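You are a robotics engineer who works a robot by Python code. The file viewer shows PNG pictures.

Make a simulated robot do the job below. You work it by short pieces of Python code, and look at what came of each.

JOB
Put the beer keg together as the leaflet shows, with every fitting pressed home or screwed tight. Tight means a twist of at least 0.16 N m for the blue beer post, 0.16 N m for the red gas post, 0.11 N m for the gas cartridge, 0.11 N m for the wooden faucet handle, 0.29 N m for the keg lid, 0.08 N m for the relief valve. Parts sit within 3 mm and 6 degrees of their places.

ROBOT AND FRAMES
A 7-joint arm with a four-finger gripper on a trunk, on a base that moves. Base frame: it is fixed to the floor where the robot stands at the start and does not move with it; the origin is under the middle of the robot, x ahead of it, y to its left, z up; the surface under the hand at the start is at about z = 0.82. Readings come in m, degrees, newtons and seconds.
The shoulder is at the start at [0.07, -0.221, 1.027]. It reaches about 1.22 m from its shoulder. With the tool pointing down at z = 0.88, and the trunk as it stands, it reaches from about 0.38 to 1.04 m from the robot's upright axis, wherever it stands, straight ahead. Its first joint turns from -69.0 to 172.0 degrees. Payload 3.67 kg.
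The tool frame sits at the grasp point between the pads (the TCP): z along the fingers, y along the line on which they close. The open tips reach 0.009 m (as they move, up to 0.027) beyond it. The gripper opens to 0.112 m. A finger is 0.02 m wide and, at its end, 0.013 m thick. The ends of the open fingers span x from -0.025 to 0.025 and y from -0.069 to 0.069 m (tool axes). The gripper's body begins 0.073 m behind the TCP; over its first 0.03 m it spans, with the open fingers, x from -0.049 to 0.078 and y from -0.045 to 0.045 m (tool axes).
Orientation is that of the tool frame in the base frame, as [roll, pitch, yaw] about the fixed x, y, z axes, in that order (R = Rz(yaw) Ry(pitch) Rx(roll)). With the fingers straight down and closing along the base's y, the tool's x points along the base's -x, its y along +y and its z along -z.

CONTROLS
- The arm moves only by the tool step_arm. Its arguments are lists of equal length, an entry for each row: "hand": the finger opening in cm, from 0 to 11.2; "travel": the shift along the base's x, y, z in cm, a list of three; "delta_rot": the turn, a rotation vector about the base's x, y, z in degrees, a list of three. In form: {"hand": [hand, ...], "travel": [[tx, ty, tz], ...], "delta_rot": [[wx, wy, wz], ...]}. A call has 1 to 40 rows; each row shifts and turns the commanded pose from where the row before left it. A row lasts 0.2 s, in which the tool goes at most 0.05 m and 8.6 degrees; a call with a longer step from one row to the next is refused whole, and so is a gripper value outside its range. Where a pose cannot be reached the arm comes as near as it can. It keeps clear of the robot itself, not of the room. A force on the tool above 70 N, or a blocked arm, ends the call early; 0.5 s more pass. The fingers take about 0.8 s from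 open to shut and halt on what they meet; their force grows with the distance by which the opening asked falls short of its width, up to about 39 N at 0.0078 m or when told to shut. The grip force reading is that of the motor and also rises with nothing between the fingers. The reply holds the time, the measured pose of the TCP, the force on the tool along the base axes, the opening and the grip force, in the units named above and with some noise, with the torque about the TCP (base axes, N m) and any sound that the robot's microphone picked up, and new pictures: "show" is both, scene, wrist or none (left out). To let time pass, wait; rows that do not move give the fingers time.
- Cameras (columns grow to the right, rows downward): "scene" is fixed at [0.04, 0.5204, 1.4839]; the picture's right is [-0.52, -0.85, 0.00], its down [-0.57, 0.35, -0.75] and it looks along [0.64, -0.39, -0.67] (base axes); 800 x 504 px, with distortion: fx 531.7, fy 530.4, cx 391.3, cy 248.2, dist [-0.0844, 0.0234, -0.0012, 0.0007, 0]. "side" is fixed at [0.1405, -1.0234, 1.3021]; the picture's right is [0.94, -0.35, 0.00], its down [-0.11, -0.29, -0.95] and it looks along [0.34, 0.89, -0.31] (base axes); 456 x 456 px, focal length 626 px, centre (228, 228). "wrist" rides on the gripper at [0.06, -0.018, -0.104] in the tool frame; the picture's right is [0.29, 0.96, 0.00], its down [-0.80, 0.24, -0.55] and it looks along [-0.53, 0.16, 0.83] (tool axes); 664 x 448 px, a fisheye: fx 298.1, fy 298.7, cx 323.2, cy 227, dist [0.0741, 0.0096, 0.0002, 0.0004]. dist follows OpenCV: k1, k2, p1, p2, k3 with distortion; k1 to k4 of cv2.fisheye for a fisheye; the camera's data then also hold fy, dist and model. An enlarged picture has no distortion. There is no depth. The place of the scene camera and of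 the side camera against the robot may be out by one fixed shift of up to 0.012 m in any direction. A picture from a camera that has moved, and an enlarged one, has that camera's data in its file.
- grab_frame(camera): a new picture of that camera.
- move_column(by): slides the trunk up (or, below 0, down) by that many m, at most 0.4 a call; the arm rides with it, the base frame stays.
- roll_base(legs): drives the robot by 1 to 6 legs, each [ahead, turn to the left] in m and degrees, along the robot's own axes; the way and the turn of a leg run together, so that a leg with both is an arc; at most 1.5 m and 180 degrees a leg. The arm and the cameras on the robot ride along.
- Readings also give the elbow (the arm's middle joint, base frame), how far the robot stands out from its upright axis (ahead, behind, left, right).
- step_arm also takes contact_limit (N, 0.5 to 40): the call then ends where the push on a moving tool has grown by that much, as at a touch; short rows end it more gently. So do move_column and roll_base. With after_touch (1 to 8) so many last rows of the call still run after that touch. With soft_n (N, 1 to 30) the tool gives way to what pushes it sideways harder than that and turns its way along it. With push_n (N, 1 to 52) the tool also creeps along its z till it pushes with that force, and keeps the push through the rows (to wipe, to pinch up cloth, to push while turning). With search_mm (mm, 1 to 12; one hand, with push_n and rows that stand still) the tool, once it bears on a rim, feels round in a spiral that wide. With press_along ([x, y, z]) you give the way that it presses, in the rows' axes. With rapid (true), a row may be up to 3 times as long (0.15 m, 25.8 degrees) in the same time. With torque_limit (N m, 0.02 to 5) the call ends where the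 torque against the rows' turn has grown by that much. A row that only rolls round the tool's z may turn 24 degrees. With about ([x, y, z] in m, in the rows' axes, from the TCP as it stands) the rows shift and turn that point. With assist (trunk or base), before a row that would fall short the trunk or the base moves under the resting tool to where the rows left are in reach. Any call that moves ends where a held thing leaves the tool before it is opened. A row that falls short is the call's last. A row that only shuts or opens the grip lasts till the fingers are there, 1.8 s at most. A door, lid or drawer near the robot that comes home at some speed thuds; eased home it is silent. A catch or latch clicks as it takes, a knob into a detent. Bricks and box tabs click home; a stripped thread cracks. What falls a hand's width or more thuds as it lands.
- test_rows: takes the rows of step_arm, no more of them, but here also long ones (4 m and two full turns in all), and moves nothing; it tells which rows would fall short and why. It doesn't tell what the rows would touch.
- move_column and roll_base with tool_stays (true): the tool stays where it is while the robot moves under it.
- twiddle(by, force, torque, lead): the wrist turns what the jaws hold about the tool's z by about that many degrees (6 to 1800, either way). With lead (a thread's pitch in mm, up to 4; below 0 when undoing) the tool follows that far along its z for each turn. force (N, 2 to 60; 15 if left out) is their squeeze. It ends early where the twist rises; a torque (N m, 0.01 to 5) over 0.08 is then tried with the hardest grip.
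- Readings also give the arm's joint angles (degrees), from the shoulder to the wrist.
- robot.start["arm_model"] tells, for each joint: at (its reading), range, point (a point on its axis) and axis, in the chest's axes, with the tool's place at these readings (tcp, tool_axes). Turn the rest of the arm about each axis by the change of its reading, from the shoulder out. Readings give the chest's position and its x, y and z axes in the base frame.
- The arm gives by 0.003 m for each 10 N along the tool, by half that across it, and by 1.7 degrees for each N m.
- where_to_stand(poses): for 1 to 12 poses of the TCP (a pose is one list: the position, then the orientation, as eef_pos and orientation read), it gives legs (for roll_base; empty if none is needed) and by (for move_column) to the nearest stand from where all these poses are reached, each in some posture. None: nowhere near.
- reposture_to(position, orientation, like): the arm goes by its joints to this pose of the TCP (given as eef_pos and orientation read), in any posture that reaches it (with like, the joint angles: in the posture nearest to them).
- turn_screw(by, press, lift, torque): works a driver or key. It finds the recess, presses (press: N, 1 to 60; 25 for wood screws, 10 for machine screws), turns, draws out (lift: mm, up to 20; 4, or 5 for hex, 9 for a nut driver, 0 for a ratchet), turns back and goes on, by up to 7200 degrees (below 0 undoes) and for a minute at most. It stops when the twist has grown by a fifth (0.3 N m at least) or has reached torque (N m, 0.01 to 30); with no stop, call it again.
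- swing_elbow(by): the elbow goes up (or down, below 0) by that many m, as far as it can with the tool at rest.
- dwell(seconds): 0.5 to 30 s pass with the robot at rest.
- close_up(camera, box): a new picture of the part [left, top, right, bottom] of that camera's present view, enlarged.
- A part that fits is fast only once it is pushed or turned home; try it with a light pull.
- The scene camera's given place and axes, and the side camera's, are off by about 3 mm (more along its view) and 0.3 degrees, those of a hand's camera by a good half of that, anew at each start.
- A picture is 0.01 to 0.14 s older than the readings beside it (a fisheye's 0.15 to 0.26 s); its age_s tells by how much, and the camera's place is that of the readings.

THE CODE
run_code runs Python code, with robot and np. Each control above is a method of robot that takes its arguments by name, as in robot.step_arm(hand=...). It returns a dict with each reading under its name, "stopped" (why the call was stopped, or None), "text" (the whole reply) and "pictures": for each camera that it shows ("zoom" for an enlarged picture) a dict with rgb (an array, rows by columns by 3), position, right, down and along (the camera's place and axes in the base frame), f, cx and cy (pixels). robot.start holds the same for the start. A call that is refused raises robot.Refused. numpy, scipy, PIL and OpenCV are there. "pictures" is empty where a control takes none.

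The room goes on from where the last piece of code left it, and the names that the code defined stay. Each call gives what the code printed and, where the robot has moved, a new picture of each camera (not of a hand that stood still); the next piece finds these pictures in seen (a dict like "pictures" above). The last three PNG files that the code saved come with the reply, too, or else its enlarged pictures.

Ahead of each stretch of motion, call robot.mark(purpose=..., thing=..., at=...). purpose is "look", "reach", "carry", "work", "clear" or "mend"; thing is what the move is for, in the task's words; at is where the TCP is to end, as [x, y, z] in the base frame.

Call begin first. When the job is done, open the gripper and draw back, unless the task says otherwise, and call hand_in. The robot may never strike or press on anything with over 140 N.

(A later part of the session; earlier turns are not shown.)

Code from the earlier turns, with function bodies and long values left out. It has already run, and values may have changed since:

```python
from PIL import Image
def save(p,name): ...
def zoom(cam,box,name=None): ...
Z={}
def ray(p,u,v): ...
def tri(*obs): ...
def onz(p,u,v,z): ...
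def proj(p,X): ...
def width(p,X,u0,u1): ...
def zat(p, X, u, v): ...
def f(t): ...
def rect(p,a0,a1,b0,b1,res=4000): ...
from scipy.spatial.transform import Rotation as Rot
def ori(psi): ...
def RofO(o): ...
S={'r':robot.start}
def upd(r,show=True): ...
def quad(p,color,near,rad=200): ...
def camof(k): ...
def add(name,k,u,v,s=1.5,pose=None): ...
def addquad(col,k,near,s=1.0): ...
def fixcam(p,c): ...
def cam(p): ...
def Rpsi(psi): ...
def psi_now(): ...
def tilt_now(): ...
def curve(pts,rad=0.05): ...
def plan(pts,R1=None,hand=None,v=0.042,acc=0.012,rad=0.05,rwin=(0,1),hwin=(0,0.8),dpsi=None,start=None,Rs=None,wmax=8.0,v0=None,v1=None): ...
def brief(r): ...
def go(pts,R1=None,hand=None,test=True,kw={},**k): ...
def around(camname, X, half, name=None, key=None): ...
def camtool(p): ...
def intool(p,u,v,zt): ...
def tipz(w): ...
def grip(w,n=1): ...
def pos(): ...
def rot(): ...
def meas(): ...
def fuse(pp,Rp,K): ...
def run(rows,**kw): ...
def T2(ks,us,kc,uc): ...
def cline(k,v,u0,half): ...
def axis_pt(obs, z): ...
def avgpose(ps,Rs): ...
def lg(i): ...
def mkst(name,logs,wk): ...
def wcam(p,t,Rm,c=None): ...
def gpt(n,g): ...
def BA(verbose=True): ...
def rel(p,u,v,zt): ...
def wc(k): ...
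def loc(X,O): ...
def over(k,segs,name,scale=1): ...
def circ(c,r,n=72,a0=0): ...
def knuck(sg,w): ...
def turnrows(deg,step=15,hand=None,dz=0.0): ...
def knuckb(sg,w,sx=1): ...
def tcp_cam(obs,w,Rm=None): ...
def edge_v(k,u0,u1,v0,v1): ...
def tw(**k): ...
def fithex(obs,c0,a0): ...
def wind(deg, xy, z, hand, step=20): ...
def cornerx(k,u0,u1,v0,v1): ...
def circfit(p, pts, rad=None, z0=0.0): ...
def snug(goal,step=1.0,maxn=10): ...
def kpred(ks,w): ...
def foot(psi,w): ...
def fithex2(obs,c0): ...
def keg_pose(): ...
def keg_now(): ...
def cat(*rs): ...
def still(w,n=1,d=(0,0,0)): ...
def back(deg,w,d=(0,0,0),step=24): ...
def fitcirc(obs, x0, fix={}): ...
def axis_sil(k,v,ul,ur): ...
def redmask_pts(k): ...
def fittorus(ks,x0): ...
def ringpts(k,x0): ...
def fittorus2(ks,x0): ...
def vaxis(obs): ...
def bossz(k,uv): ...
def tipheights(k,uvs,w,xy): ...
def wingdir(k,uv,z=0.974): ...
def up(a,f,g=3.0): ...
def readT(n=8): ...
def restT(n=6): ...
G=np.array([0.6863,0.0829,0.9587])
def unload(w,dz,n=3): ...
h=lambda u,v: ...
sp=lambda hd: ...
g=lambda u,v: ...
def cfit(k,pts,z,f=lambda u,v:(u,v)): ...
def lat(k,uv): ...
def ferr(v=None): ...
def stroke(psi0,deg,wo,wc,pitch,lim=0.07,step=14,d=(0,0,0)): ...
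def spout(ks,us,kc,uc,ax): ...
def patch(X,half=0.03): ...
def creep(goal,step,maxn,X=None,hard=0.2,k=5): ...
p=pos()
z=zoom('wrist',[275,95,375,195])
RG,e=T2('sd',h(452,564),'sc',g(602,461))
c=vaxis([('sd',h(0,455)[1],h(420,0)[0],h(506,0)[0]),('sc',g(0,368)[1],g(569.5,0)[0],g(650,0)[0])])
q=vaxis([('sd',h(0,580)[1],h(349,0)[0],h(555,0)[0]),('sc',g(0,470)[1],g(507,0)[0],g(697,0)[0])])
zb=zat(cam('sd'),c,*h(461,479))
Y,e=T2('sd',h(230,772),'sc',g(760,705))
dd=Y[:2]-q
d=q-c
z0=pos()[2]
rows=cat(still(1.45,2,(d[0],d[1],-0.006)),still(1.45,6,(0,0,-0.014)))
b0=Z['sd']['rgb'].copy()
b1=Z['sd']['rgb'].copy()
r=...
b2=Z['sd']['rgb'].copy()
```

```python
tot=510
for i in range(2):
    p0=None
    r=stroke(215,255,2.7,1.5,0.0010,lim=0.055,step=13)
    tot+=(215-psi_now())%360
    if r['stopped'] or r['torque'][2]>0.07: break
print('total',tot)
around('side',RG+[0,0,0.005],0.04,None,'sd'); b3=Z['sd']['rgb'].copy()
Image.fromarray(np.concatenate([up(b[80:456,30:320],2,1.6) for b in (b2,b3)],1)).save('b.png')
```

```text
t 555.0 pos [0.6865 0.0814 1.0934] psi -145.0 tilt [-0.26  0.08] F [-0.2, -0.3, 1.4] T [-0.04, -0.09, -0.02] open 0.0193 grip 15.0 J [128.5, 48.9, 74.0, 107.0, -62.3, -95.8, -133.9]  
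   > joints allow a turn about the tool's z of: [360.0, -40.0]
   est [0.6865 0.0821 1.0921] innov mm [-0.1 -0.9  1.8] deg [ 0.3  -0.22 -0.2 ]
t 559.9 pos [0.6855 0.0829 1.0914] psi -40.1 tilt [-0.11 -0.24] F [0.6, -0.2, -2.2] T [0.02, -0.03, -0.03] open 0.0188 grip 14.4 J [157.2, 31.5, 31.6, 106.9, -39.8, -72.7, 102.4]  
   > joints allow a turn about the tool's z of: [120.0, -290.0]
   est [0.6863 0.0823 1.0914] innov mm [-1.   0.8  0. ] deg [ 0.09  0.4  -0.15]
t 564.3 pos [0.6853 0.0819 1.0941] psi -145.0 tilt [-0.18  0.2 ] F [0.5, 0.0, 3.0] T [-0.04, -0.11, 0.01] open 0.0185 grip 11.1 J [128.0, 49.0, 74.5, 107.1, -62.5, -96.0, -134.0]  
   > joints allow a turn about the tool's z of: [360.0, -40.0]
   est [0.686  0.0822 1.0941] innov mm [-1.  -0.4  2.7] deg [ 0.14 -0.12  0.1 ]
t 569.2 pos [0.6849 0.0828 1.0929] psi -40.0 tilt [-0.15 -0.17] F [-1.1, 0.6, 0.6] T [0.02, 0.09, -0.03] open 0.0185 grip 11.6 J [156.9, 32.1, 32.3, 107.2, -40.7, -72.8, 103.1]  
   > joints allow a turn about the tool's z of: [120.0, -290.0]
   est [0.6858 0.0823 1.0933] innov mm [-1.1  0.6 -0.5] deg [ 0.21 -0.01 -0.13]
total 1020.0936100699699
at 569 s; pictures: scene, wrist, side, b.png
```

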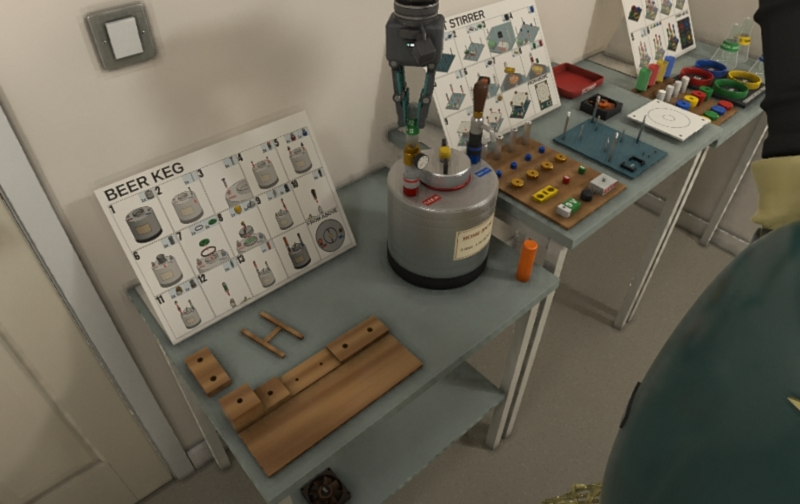

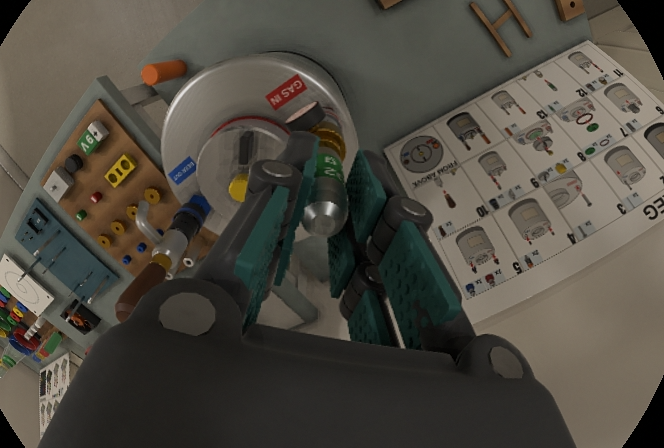

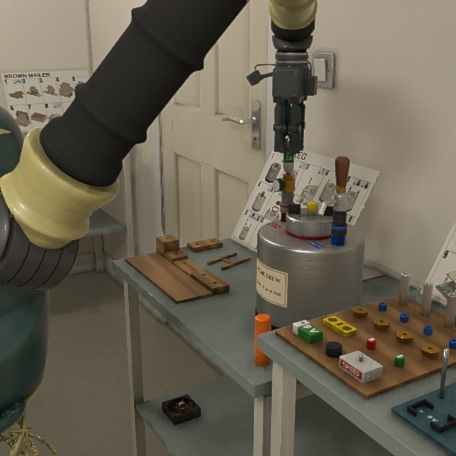

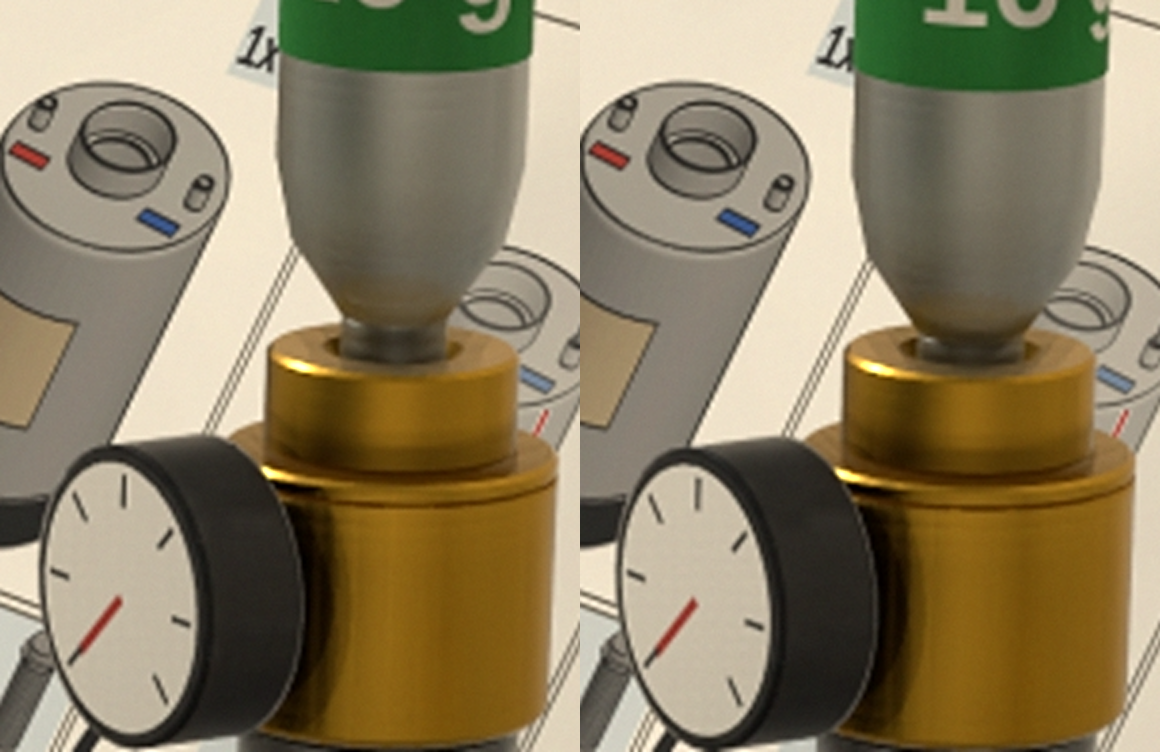

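```python
r=stroke(215,255,2.7,1.5,0.0010,lim=0.055,step=12,d=(0.0004,0,-0.001))
tot+=(215-psi_now())%360; print('total',tot)
around('side',RG+[0,0,0.005],0.04,None,'sd'); b4=Z['sd']['rgb'].copy()
Image.fromarray(np.concatenate([up(b[80:456,30:320],2,1.6) for b in (b3,b4)],1)).save('b.png')
print(S['r']['text'])
```

```text
t 573.1 pos [0.6877 0.0831 1.0914] psi -145.0 tilt [-0.12  0.22] F [0.1, -0.2, -0.2] T [0.04, -0.07, 0.03] open 0.0192 grip 15.3 J [127.7, 49.0, 74.9, 107.0, -62.7, -96.1, -133.7]  
   > joints allow a turn about the tool's z of: [360.0, -40.0]
   est [0.6865 0.0825 1.0921] innov mm [ 1.5  0.8 -0.9] deg [ 0.12 -0.04 -0.1 ]
t 574.6 pos [0.6855 0.0825 1.0921] psi 166.4 tilt [-0.14  0.41] F [-0.2, 0.5, -0.3] T [0.04, 0.02, -0.06] open 0.0186 grip 14.5 J [133.2, 47.8, 67.7, 107.1, -60.0, -92.5, -87.2] STOP stopped in row 6: the torque grew by the amount asked; the commanded pose is now the measured one
   > joints allow a turn about the tool's z of: [330.0, -90.0]
   > stopped in row 6: the torque grew by the amount asked; the commanded pose is now the measured one
   est [0.6857 0.0825 1.0919] innov mm [-1.  -0.   0.8] deg [  -0.3     0.39 -153.57]
total 1068.6935131940104
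time: 574.6
eef_pos: [0.6855, 0.0825, 1.0921]
orientation: [-179.6, 0.3, -13.6]
wrist_force: [-0.2, 0.5, -0.3]
torque: [0.04, 0.02, -0.06]
opening: 0.0186
grip_force: 14.5
joint angles: [133.2, 47.8, 67.7, 107.1, -60.0, -92.5, -87.2]
elbow: [0.5662, -0.3826, 1.2692]
joints allow a turn about the tool's z of: [330.0, -90.0]
trunk travel left (down, up): [-0.474, 0.366]
robot x, y, heading: [0.0, -0.0022, 25.1]
stands out: [0.74, 0.28, 0.3, 0.677]
chest position: [0.0006, -0.001, 1.0264]
chest axes: [[0.9076, 0.4199, -0.0001], [-0.4199, 0.9076, 0.0005], [0.0003, -0.0004, 1.0]]
stopped in row 6: the torque grew by the amount asked; the commanded pose is now the measured one
at 575 s; pictures: scene, wrist, side, b.png
```

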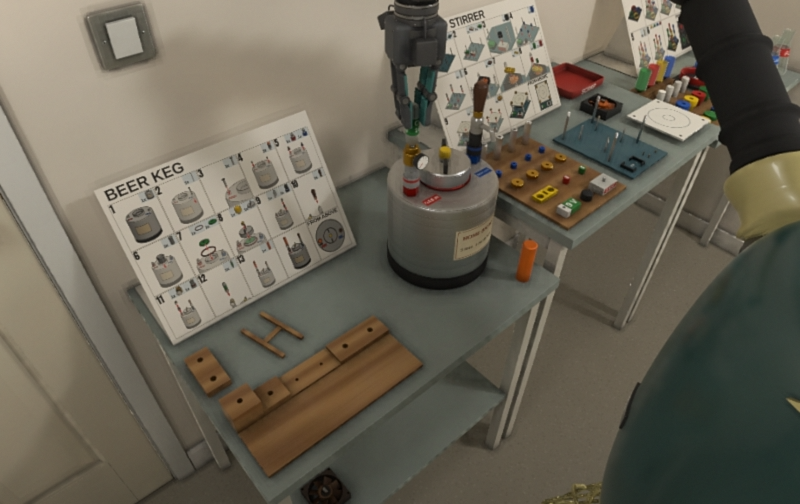

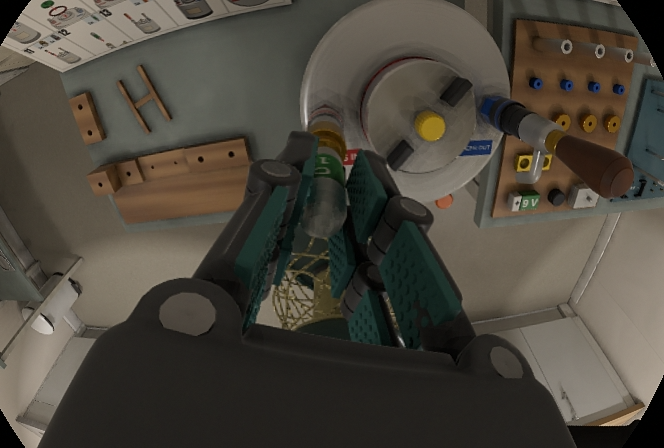

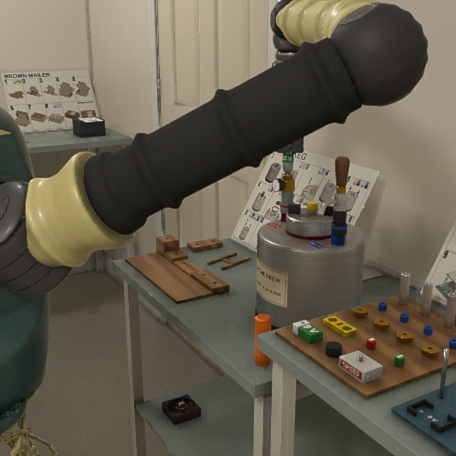

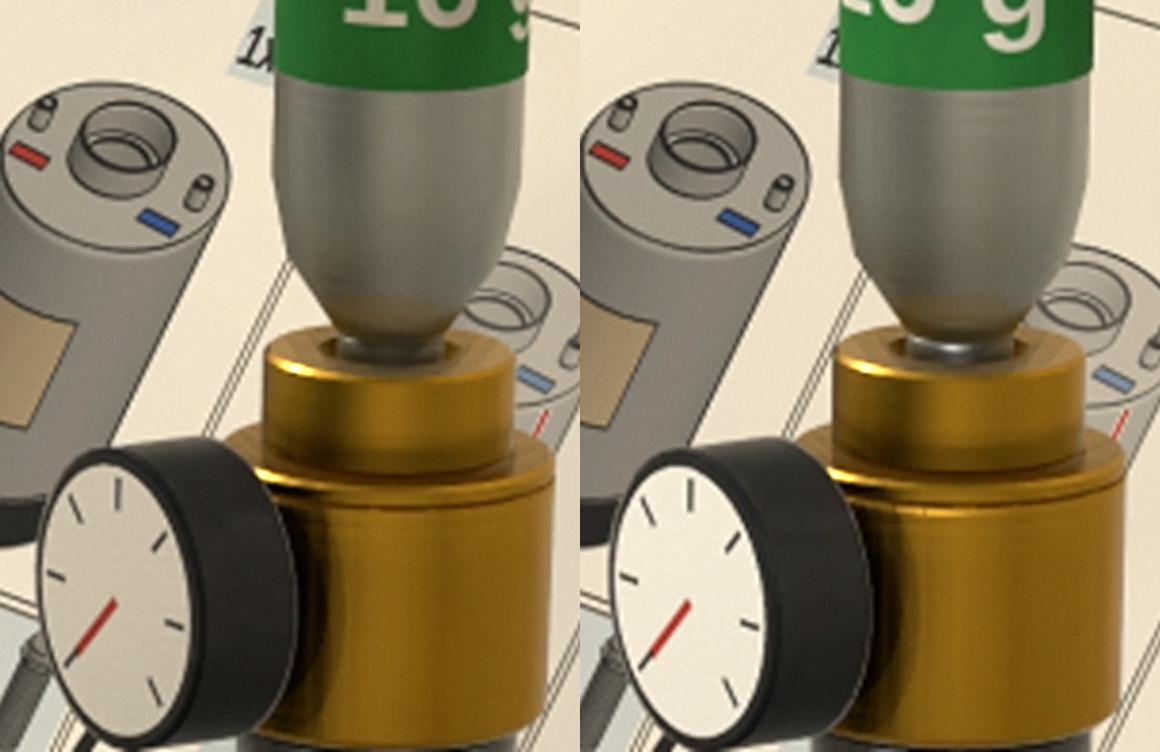

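```python
try: keg_now()
except Exception as e_: print(e_)
around('side',G+[0,0,0.04],0.085,None,'sd'); around('scene',G+[0,0,0.05],0.14,None,'sc')
segs=[np.array([[G[0],G[1],0.92],[G[0],G[1],1.10]])]+[circ(np.r_[G[:2],z],r_) for z,r_ in ((0.9845,0.0125),(1.0178,0.011),(0.94,0.0147),(1.052,0.0112))]
over('sd',segs,'b.png',2); over('sc',segs,'a.png',1.5)
```

```text
r not seen
'r'
at 575 s; pictures: b.png, a.png
```

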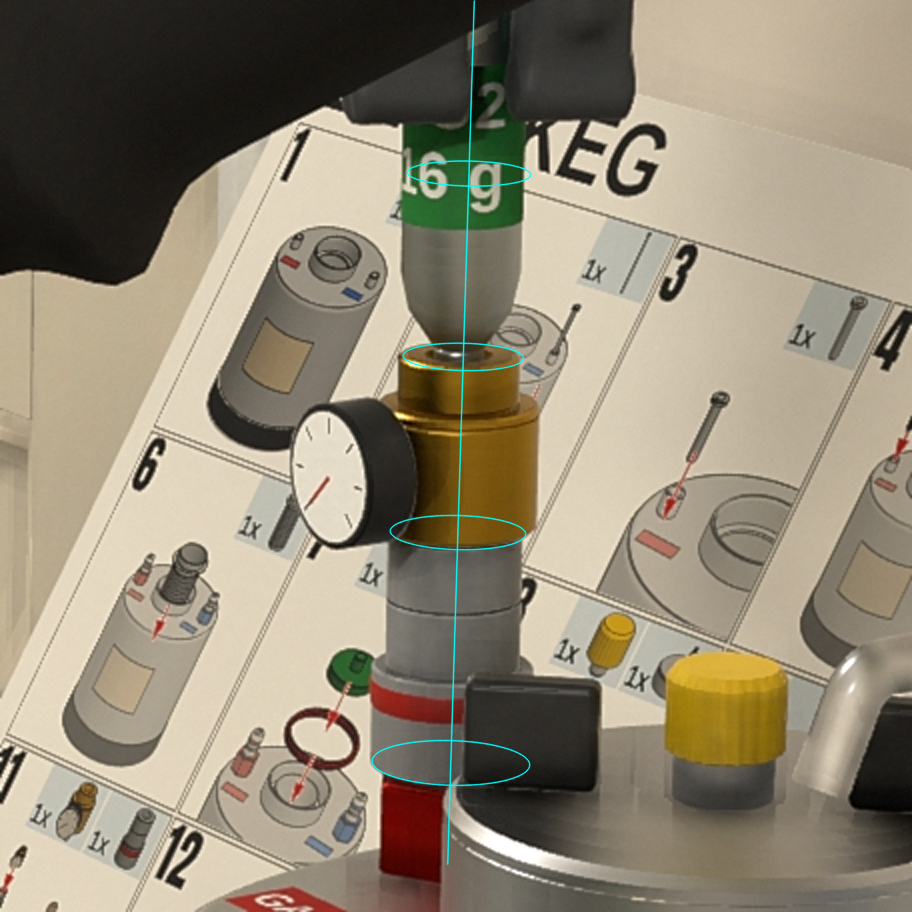

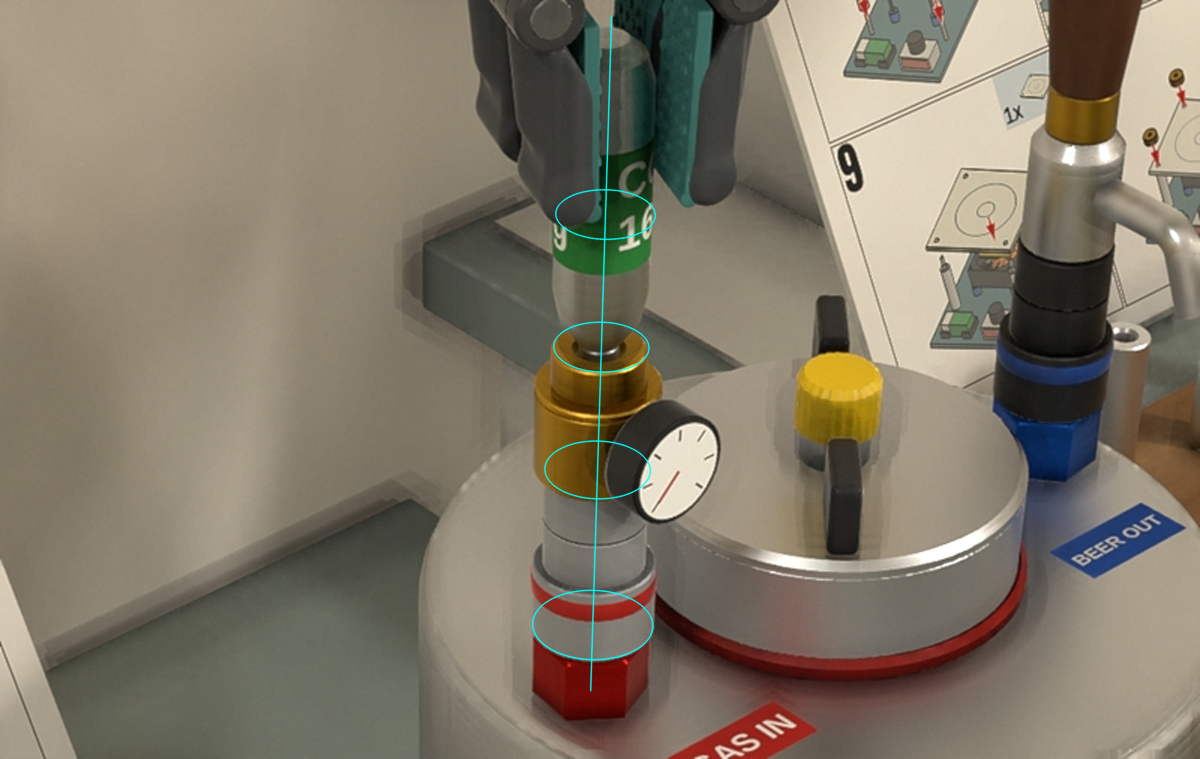

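```python
r=run(still(1.3,1,(0.0006,-0.0009,0)))
def creep2(goal,step,maxn,T,hard=0.2,k=6):
    for i in range(maxn):
        r=upd(robot.step_arm(**turnrows(step,step)),False); S['R']=Rot.from_euler('z',-step,degrees=True)*S['R']
        T.append(r['torque'][2]); ex_=[l for l in r['text'].split('\n') if 'hear' in l or 'stopped' in l]
        print(len(T),'T',r['torque'],'F',r['wrist_force'],'grip',r['grip_force'],'mean',round(np.mean(T[-k:]),3),ex_)
        if ex_ or T[-1]>=hard or (len(T)>=k and np.mean(T[-k:])>=goal) or (len(T)>=3 and np.mean(T[-3:])>=goal+0.015): break
    return T
TC=creep2(0.105,0.6,12,[])
```

```text
t 575.8 pos [0.687  0.0819 1.092 ] psi 166.5 tilt [-0.21  0.44] F [-0.1, 0.4, 2.9] T [0.1, 0.06, -0.03] open 0.0186 grip 22.5 J [133.1, 47.9, 67.7, 107.0, -59.9, -92.5, -87.9]  
   > joints allow a turn about the tool's z of: [330.0, -90.0]
   est [0.6865 0.0817 1.092 ] innov mm [0.7 0.3 0.1] deg [0.09 0.25 0.5 ]
1 T [0.11, 0.08, 0.1] F [-0.7, 1.9, 2.9] grip 22.4 mean 0.1 []
2 T [0.02, -0.02, 0.15] F [-0.3, -0.4, 3.7] grip 22.5 mean 0.125 []
3 T [0.01, 0.04, 0.14] F [-0.6, 0.7, 3.0] grip 22.2 mean 0.13 []
at 577 s; pictures: scene, wrist, side
```

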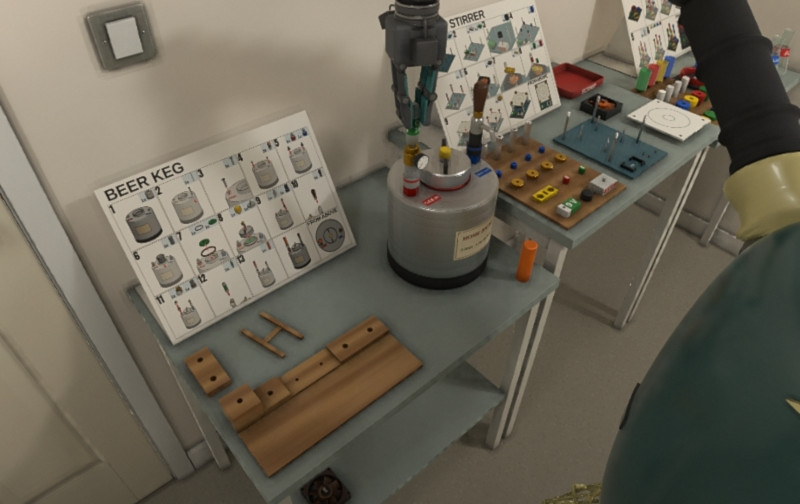

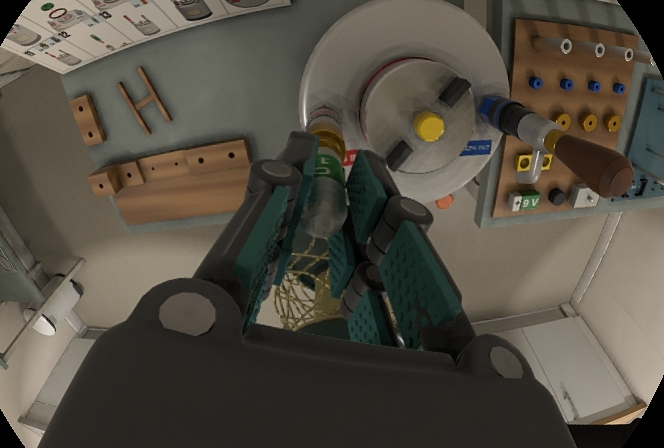

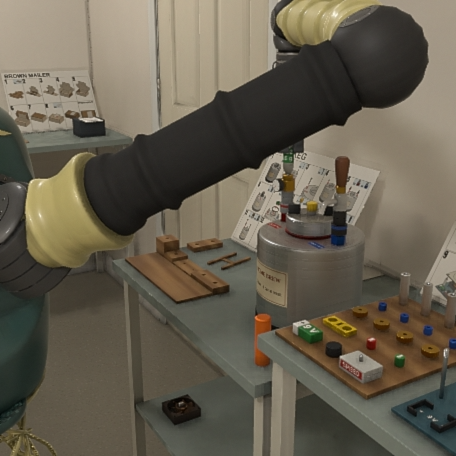

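```python
T2_=[]
for i in range(3):
    T2_=creep2(1.0,0.3,1,T2_,hard=1)
    if 'heard' in S['r']['text'] or T2_[-1]>0.175: break
print(np.mean(TC[1:]+T2_))
```

```text
1 T [-0.09, 0.13, 0.17] F [-0.8, -1.3, 3.0] grip 22.5 mean 0.17 []
2 T [0.02, 0.12, 0.12] F [-0.7, 0.8, 3.1] grip 22.4 mean 0.145 []
3 T [-0.08, 0.08, 0.12] F [-0.9, -0.9, 3.9] grip 22.4 mean 0.137 []
0.14
at 579 s; pictures: scene, wrist, side
```

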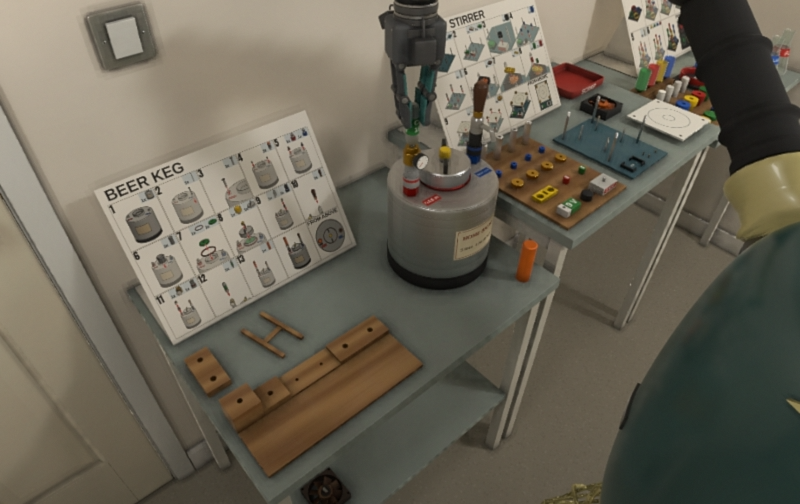

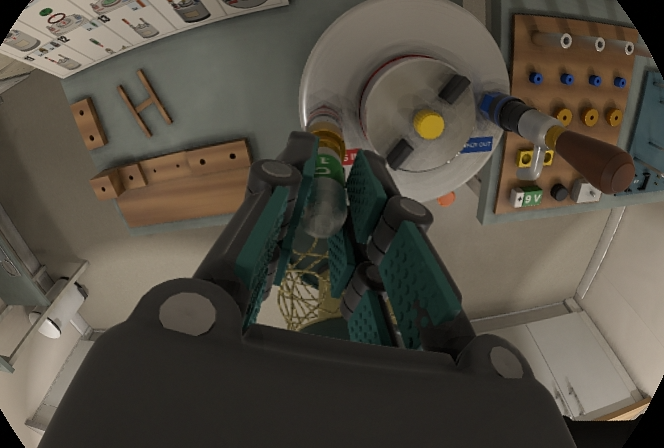

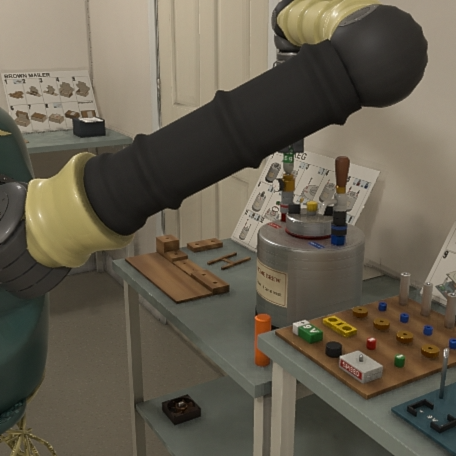

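```python
SL=np.array([0.5512,-0.1078,0.8108])
around('scene',SL+[0.01,-0.02,-0.03],0.14,None,'ssc'); around('side',SL+[0.01,-0.02,-0.03],0.085,None,'ssd')
Image.fromarray(up(Z['ssd']['rgb'],2,1.3)).save('b.png'); Image.fromarray(up(Z['ssc']['rgb'],1.5,1.3)).save('a.png')
```

```text
at 579 s; pictures: b.png, a.png
```

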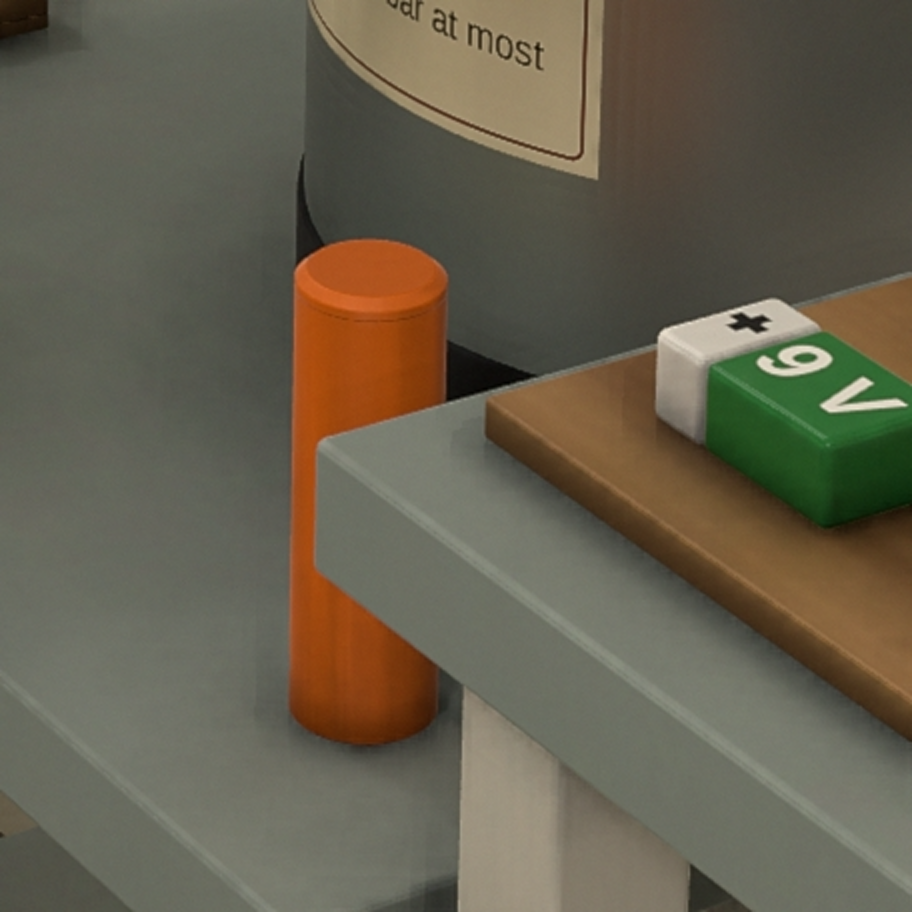

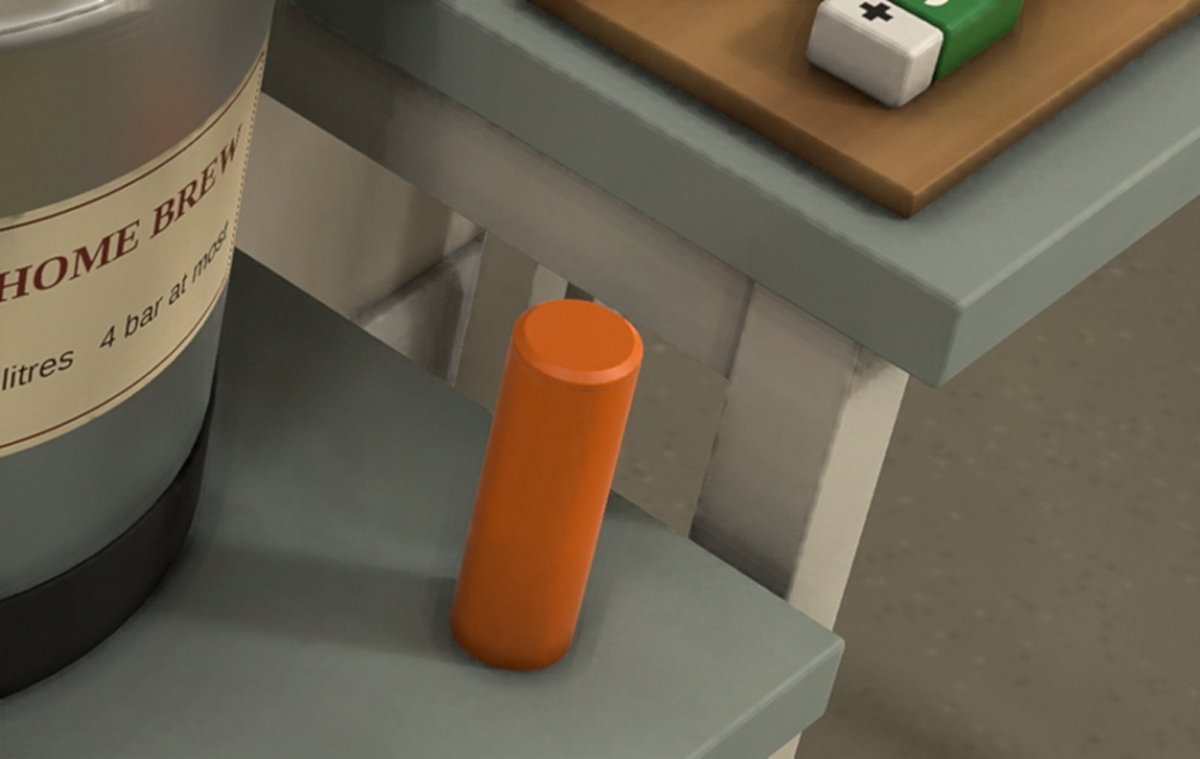

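```python
SL,e=T2('ssd',h(371,268),'ssc',g(578,335)); print('sleeve top',SL,e)
TCn,e=T2('ssd',h(321,441),'ssc',g(960,302)); print('table corner',TCn,e)
print('edge',onz(cam('ssc'),*g(600,99),TCn[2]),onz(cam('ssc'),*g(420,0),TCn[2]))
p=pos()
for ps in (10,30,60):
    rows=plan([(p[0],p[1],1.18),(SL[0],SL[1],1.13),(SL[0],SL[1],0.812)],Rpsi(ps),4.2,dpsi=ps-psi_now()%360,rwin=(0.1,0.65))
    print(ps,len(rows['hand']),robot.test_rows(**rows)['text'][:300])
```

```text
sleeve top [ 0.5519 -0.1072  0.8112] 0.08
table corner [ 0.5108 -0.1796  0.8189] 0.22
edge [ 0.6059 -0.1609  0.8189] [ 0.6564 -0.1501  0.8189]
10 29 every row is in reach
30 27 every row is in reach
60 23 every row is in reach
at 579 s; pictures: scene, wrist, side
```

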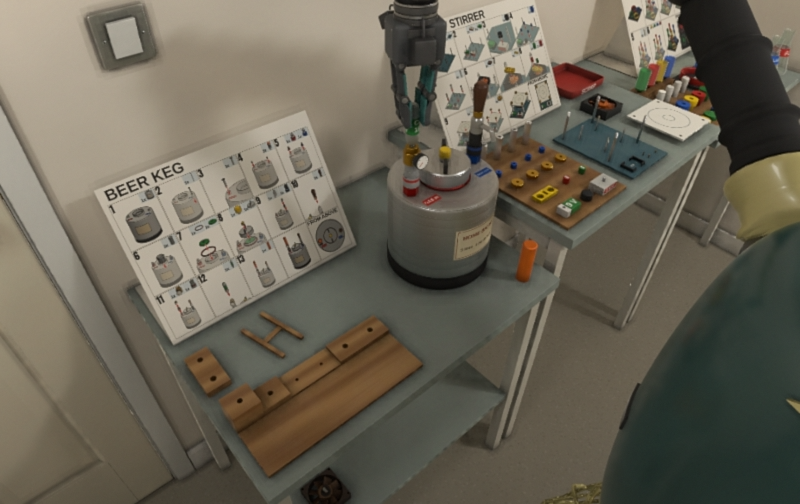

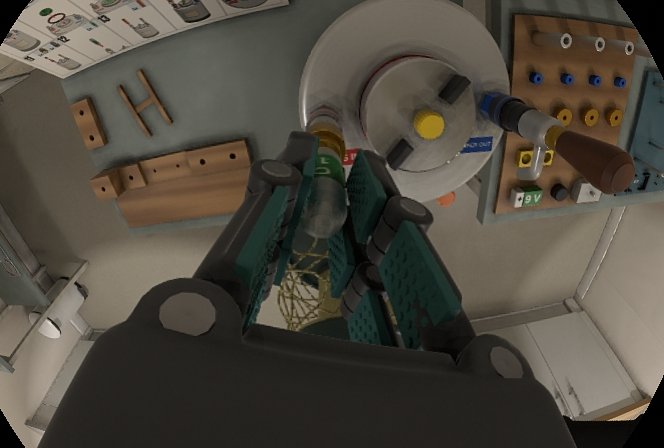

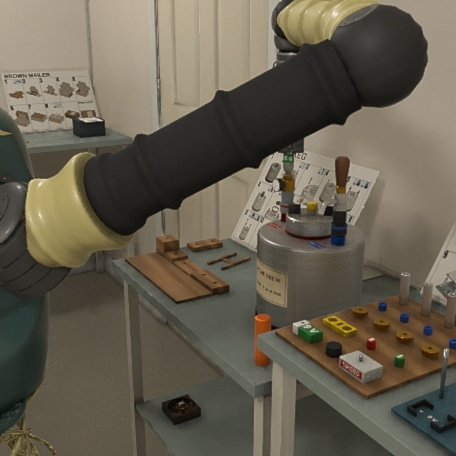

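```python
robot.mark(purpose='clear',thing='gas cartridge',at=[0.6865,0.082,1.13])
r=run(still(3.4,1)); p=pos()
robot.mark(purpose='reach',thing='orange sleeve',at=[SL[0],SL[1],0.812])
r=go([(p[0],p[1],1.185),(SL[0],SL[1],1.13),(SL[0],SL[1],0.852)],Rpsi(30),4.2,dpsi=30-psi_now()%360,rwin=(0.08,0.75),hwin=(0.2,0.7))
print(S['r']['elbow'])
around('scene',(SL[0],SL[1],0.828),0.09,'a.png','sc'); around('side',(SL[0],SL[1],0.828),0.065,'b.png','sd')
Z['w']=robot.grab_frame(camera='wrist')['pictures']['wrist']
kpred(['sc','sd'],0.042)
```

```text
t 579.3 pos [0.6874 0.083  1.091 ] psi 163.8 tilt [-0.16  0.34] F [0.4, 1.0, -0.1] T [0.0, 0.0, -0.01] open 0.0341 grip 0.2 J [133.1, 47.7, 67.6, 107.0, -60.1, -92.7, -84.8]  
   > mean force: [0.09, -0.29, 0.85]
   > joints allow a turn about the tool's z of: [330.0, -90.0]
   est [0.6867 0.082  1.0917] innov mm [ 0.9  1.3 -1. ] deg [-0.42 -0.09  0.08]
t 584.8 pos [ 0.5519 -0.107   0.8512] psi 30.2 tilt [-0.12  0.03] F [-0.4, 0.1, -0.4] T [-0.01, 0.0, 0.01] open 0.042 grip 0.1 J [142.9, 76.1, 39.9, 141.1, -81.2, -82.6, 53.7]  
   > joints allow a turn about the tool's z of: [120.0, -220.0]
   est [ 0.5519 -0.1071  0.8516] innov mm [-0.   0.2 -0.8] deg [0.07 0.27 0.4 ]
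   rows 25 err mm [-0.   0.1 -0.4]
[0.4683, -0.5793, 1.1277]
sc {(1, 1): [503.0, 220.0], (1, -1): [267.0, 145.0], (-1, 1): [594.0, 43.0], (-1, -1): [367.0, -26.0]}
sd {(1, 1): [77.0, 73.0], (1, -1): [186.0, 19.0], (-1, 1): [276.0, 136.0], (-1, -1): [382.0, 78.0]}
at 585 s; pictures: scene, wrist, side, a.png, b.png
```

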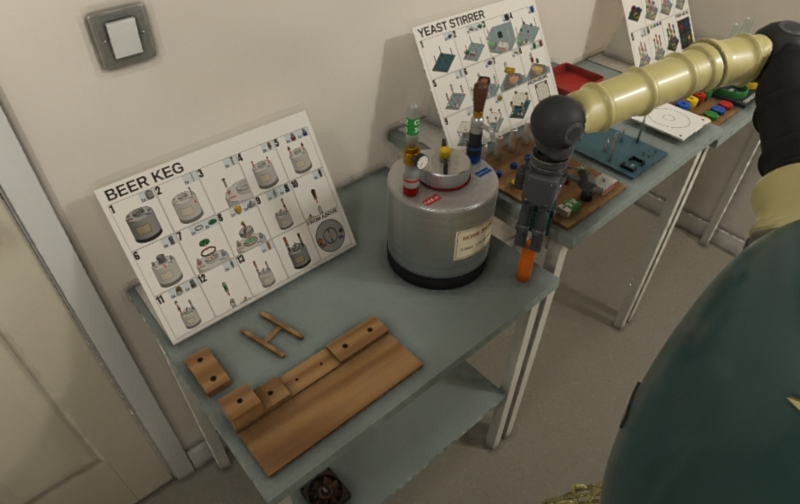

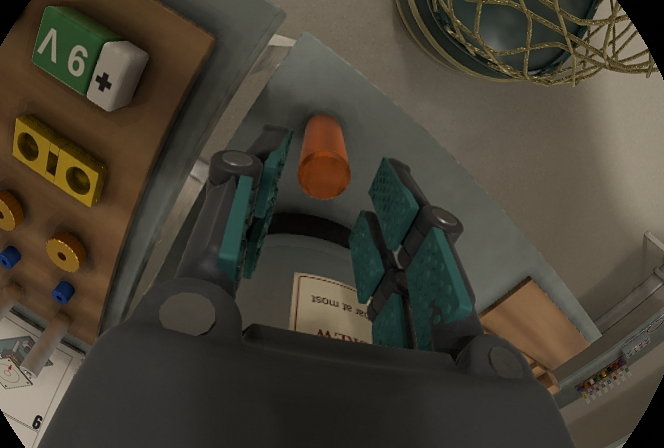

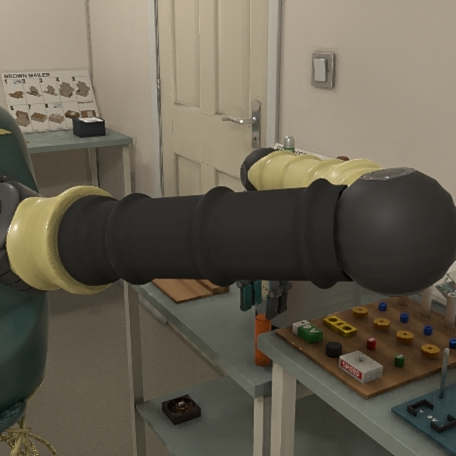

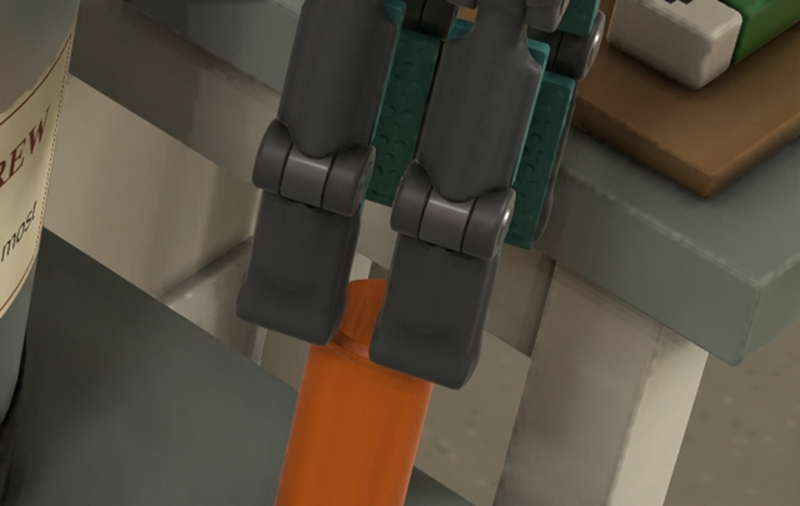

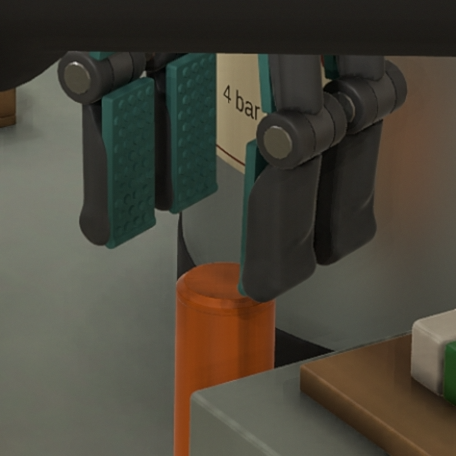

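```python
t,e=tcp_cam([('sc',1,(506,224)),('sc',-1,(596,47)),('sd',1,(77,77)),('sd',-1,(277,141))],0.042); print(t,e,(t-pos())*1000)
d=np.array([SL[0],SL[1],0.812])-t; print(d*1000); assert np.abs(d[:2]).max()<0.004
r=go([pos()+[d[0],d[1],-0.012],pos()+d],Rpsi(30),3.8,rad=0.01)
r=run(cat(still(2.15,1),still(2.15,1)))
print(S['r']['elbow'])
around('scene',(SL[0],SL[1],0.775),0.11,'a.png','sc')
around('scene',G+[0,0,0.085],0.11,None,'gsc'); Image.fromarray(up(Z['gsc']['rgb'],1.5,1.4)).save('c.png')
```

```text
[ 0.5516 -0.1078  0.8505] [-0.8  0.   0.6 -0.7  0.2  0.4 -0.7  0.2] [-0.2904 -0.6897 -1.1065]
[  0.3075   0.5959 -38.5347]
t 585.8 pos [ 0.5522 -0.1066  0.8135] psi 30.0 tilt [-0.02 -0.07] F [0.0, 0.8, -0.1] T [0.01, -0.01, -0.01] open 0.0381 grip 0.0 J [139.7, 75.2, 37.3, 141.4, -86.0, -79.0, 55.3]  
   > joints allow a turn about the tool's z of: [110.0, -220.0]
   est [ 0.5522 -0.1065  0.8132] innov mm [-0.  -0.1  0.4] deg [-0.27  0.07  0.  ]
   rows 3 err mm [-0.  -0.   0.1]
t 586.5 pos [ 0.5528 -0.1059  0.8125] psi 30.0 tilt [-0.04 -0.1 ] F [0.9, -0.5, -0.3] T [-0.01, 0.01, 0.01] open 0.0257 grip 14.3 J [139.7, 75.3, 37.2, 141.4, -86.1, -79.0, 55.2]  
   > mean force: [-0.33, 0.28, 0.61]
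   > joints allow a turn about the tool's z of: [110.0, -220.0]
   est [ 0.5524 -0.1064  0.813 ] innov mm [ 0.6  0.6 -0.7] deg [-0.12  0.1   0.  ]
[0.4775, -0.5732, 1.1249]
at 587 s; pictures: scene, wrist, side, a.png, c.png
```

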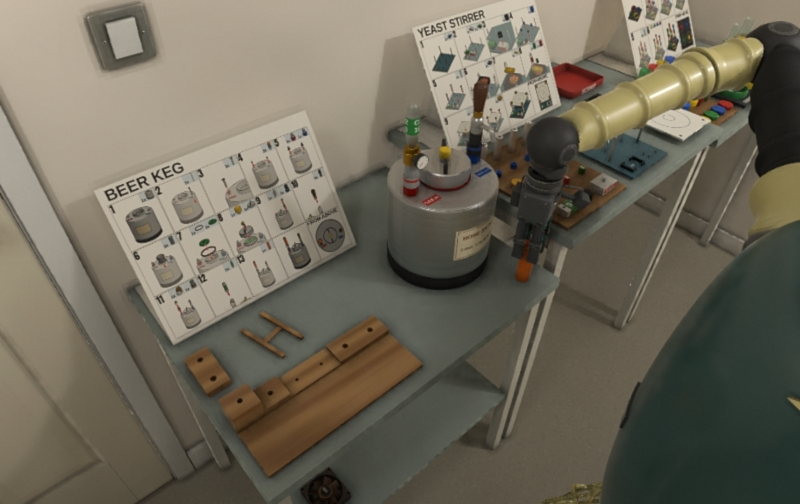

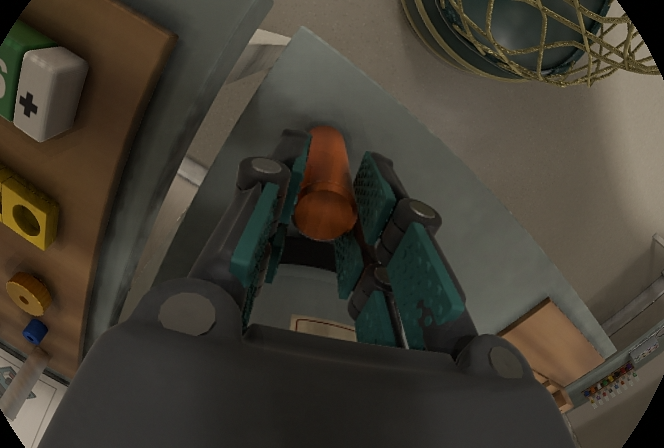

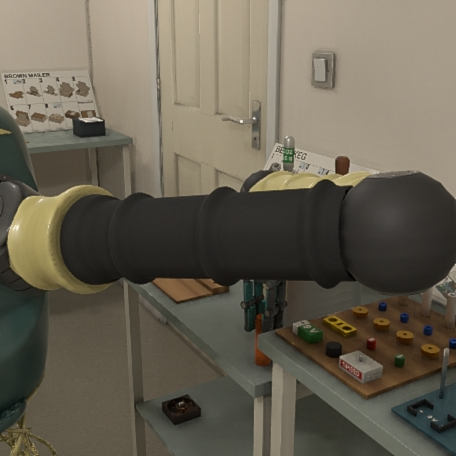

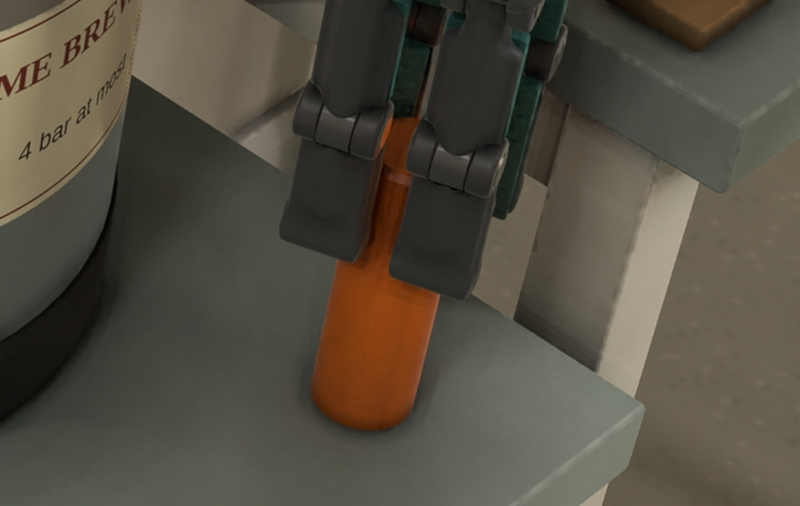

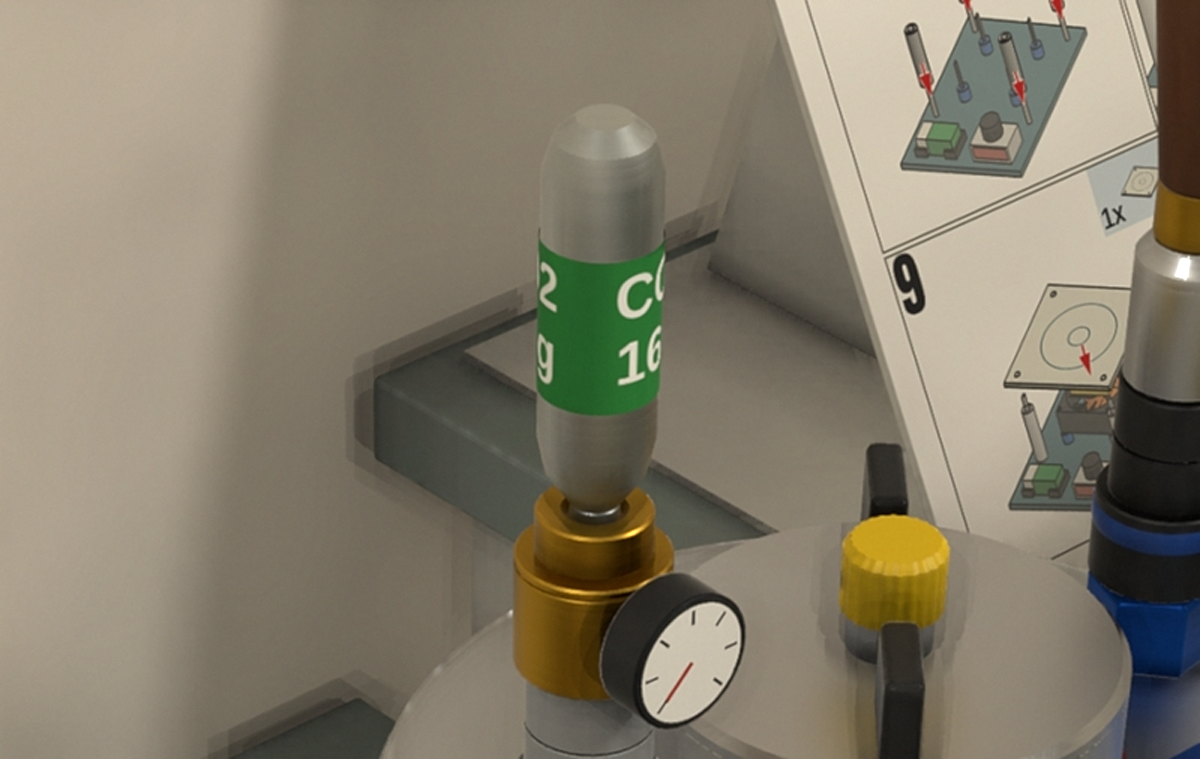

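```python
around('side',G+[0,0,0.125],0.04,None,'gsd'); Image.fromarray(up(Z['gsd']['rgb'],2,1.4)).save('c.png')
robot.mark(purpose='carry',thing='orange sleeve',at=[0.6863,0.0829,1.099])
p=pos()
r=go([(p[0],p[1],1.17),(0.62,-0.01,1.235),(0.6858,0.0829,1.24),(0.6858,0.0829,1.197)],Rpsi(12),rwin=(0.4,0.9))
print(S['r']['elbow'])
TP=np.array([0.6863,0.0829,1.095])
around('scene',TP+[0,0,0.015],0.075,None,'sc'); around('side',TP+[0,0,0.015],0.055,None,'sd')
Image.fromarray(up(Z['sd']['rgb'],2,1.4)).save('b.png'); Image.fromarray(up(Z['sc']['rgb'],1.5,1.4)).save('a.png')
```

```text
t 590.7 pos [0.6846 0.083  1.1961] psi 12.0 tilt [0.09 0.02] F [-0.7, -0.2, -0.6] T [-0.03, -0.01, 0.01] open 0.0257 grip 14.7 J [147.6, 41.2, 56.6, 99.3, -49.1, -93.5, 59.5]  
   > joints allow a turn about the tool's z of: [140.0, -240.0]
   est [0.6853 0.0829 1.1966] innov mm [-1.2  0.1 -0.9] deg [ 0.04 -0.2   0.  ]
   rows 18 err mm [-0.5  0.  -0.4]
[0.5053, -0.3624, 1.3646]
at 591 s; pictures: scene, wrist, side, c.png, b.png, a.png
```

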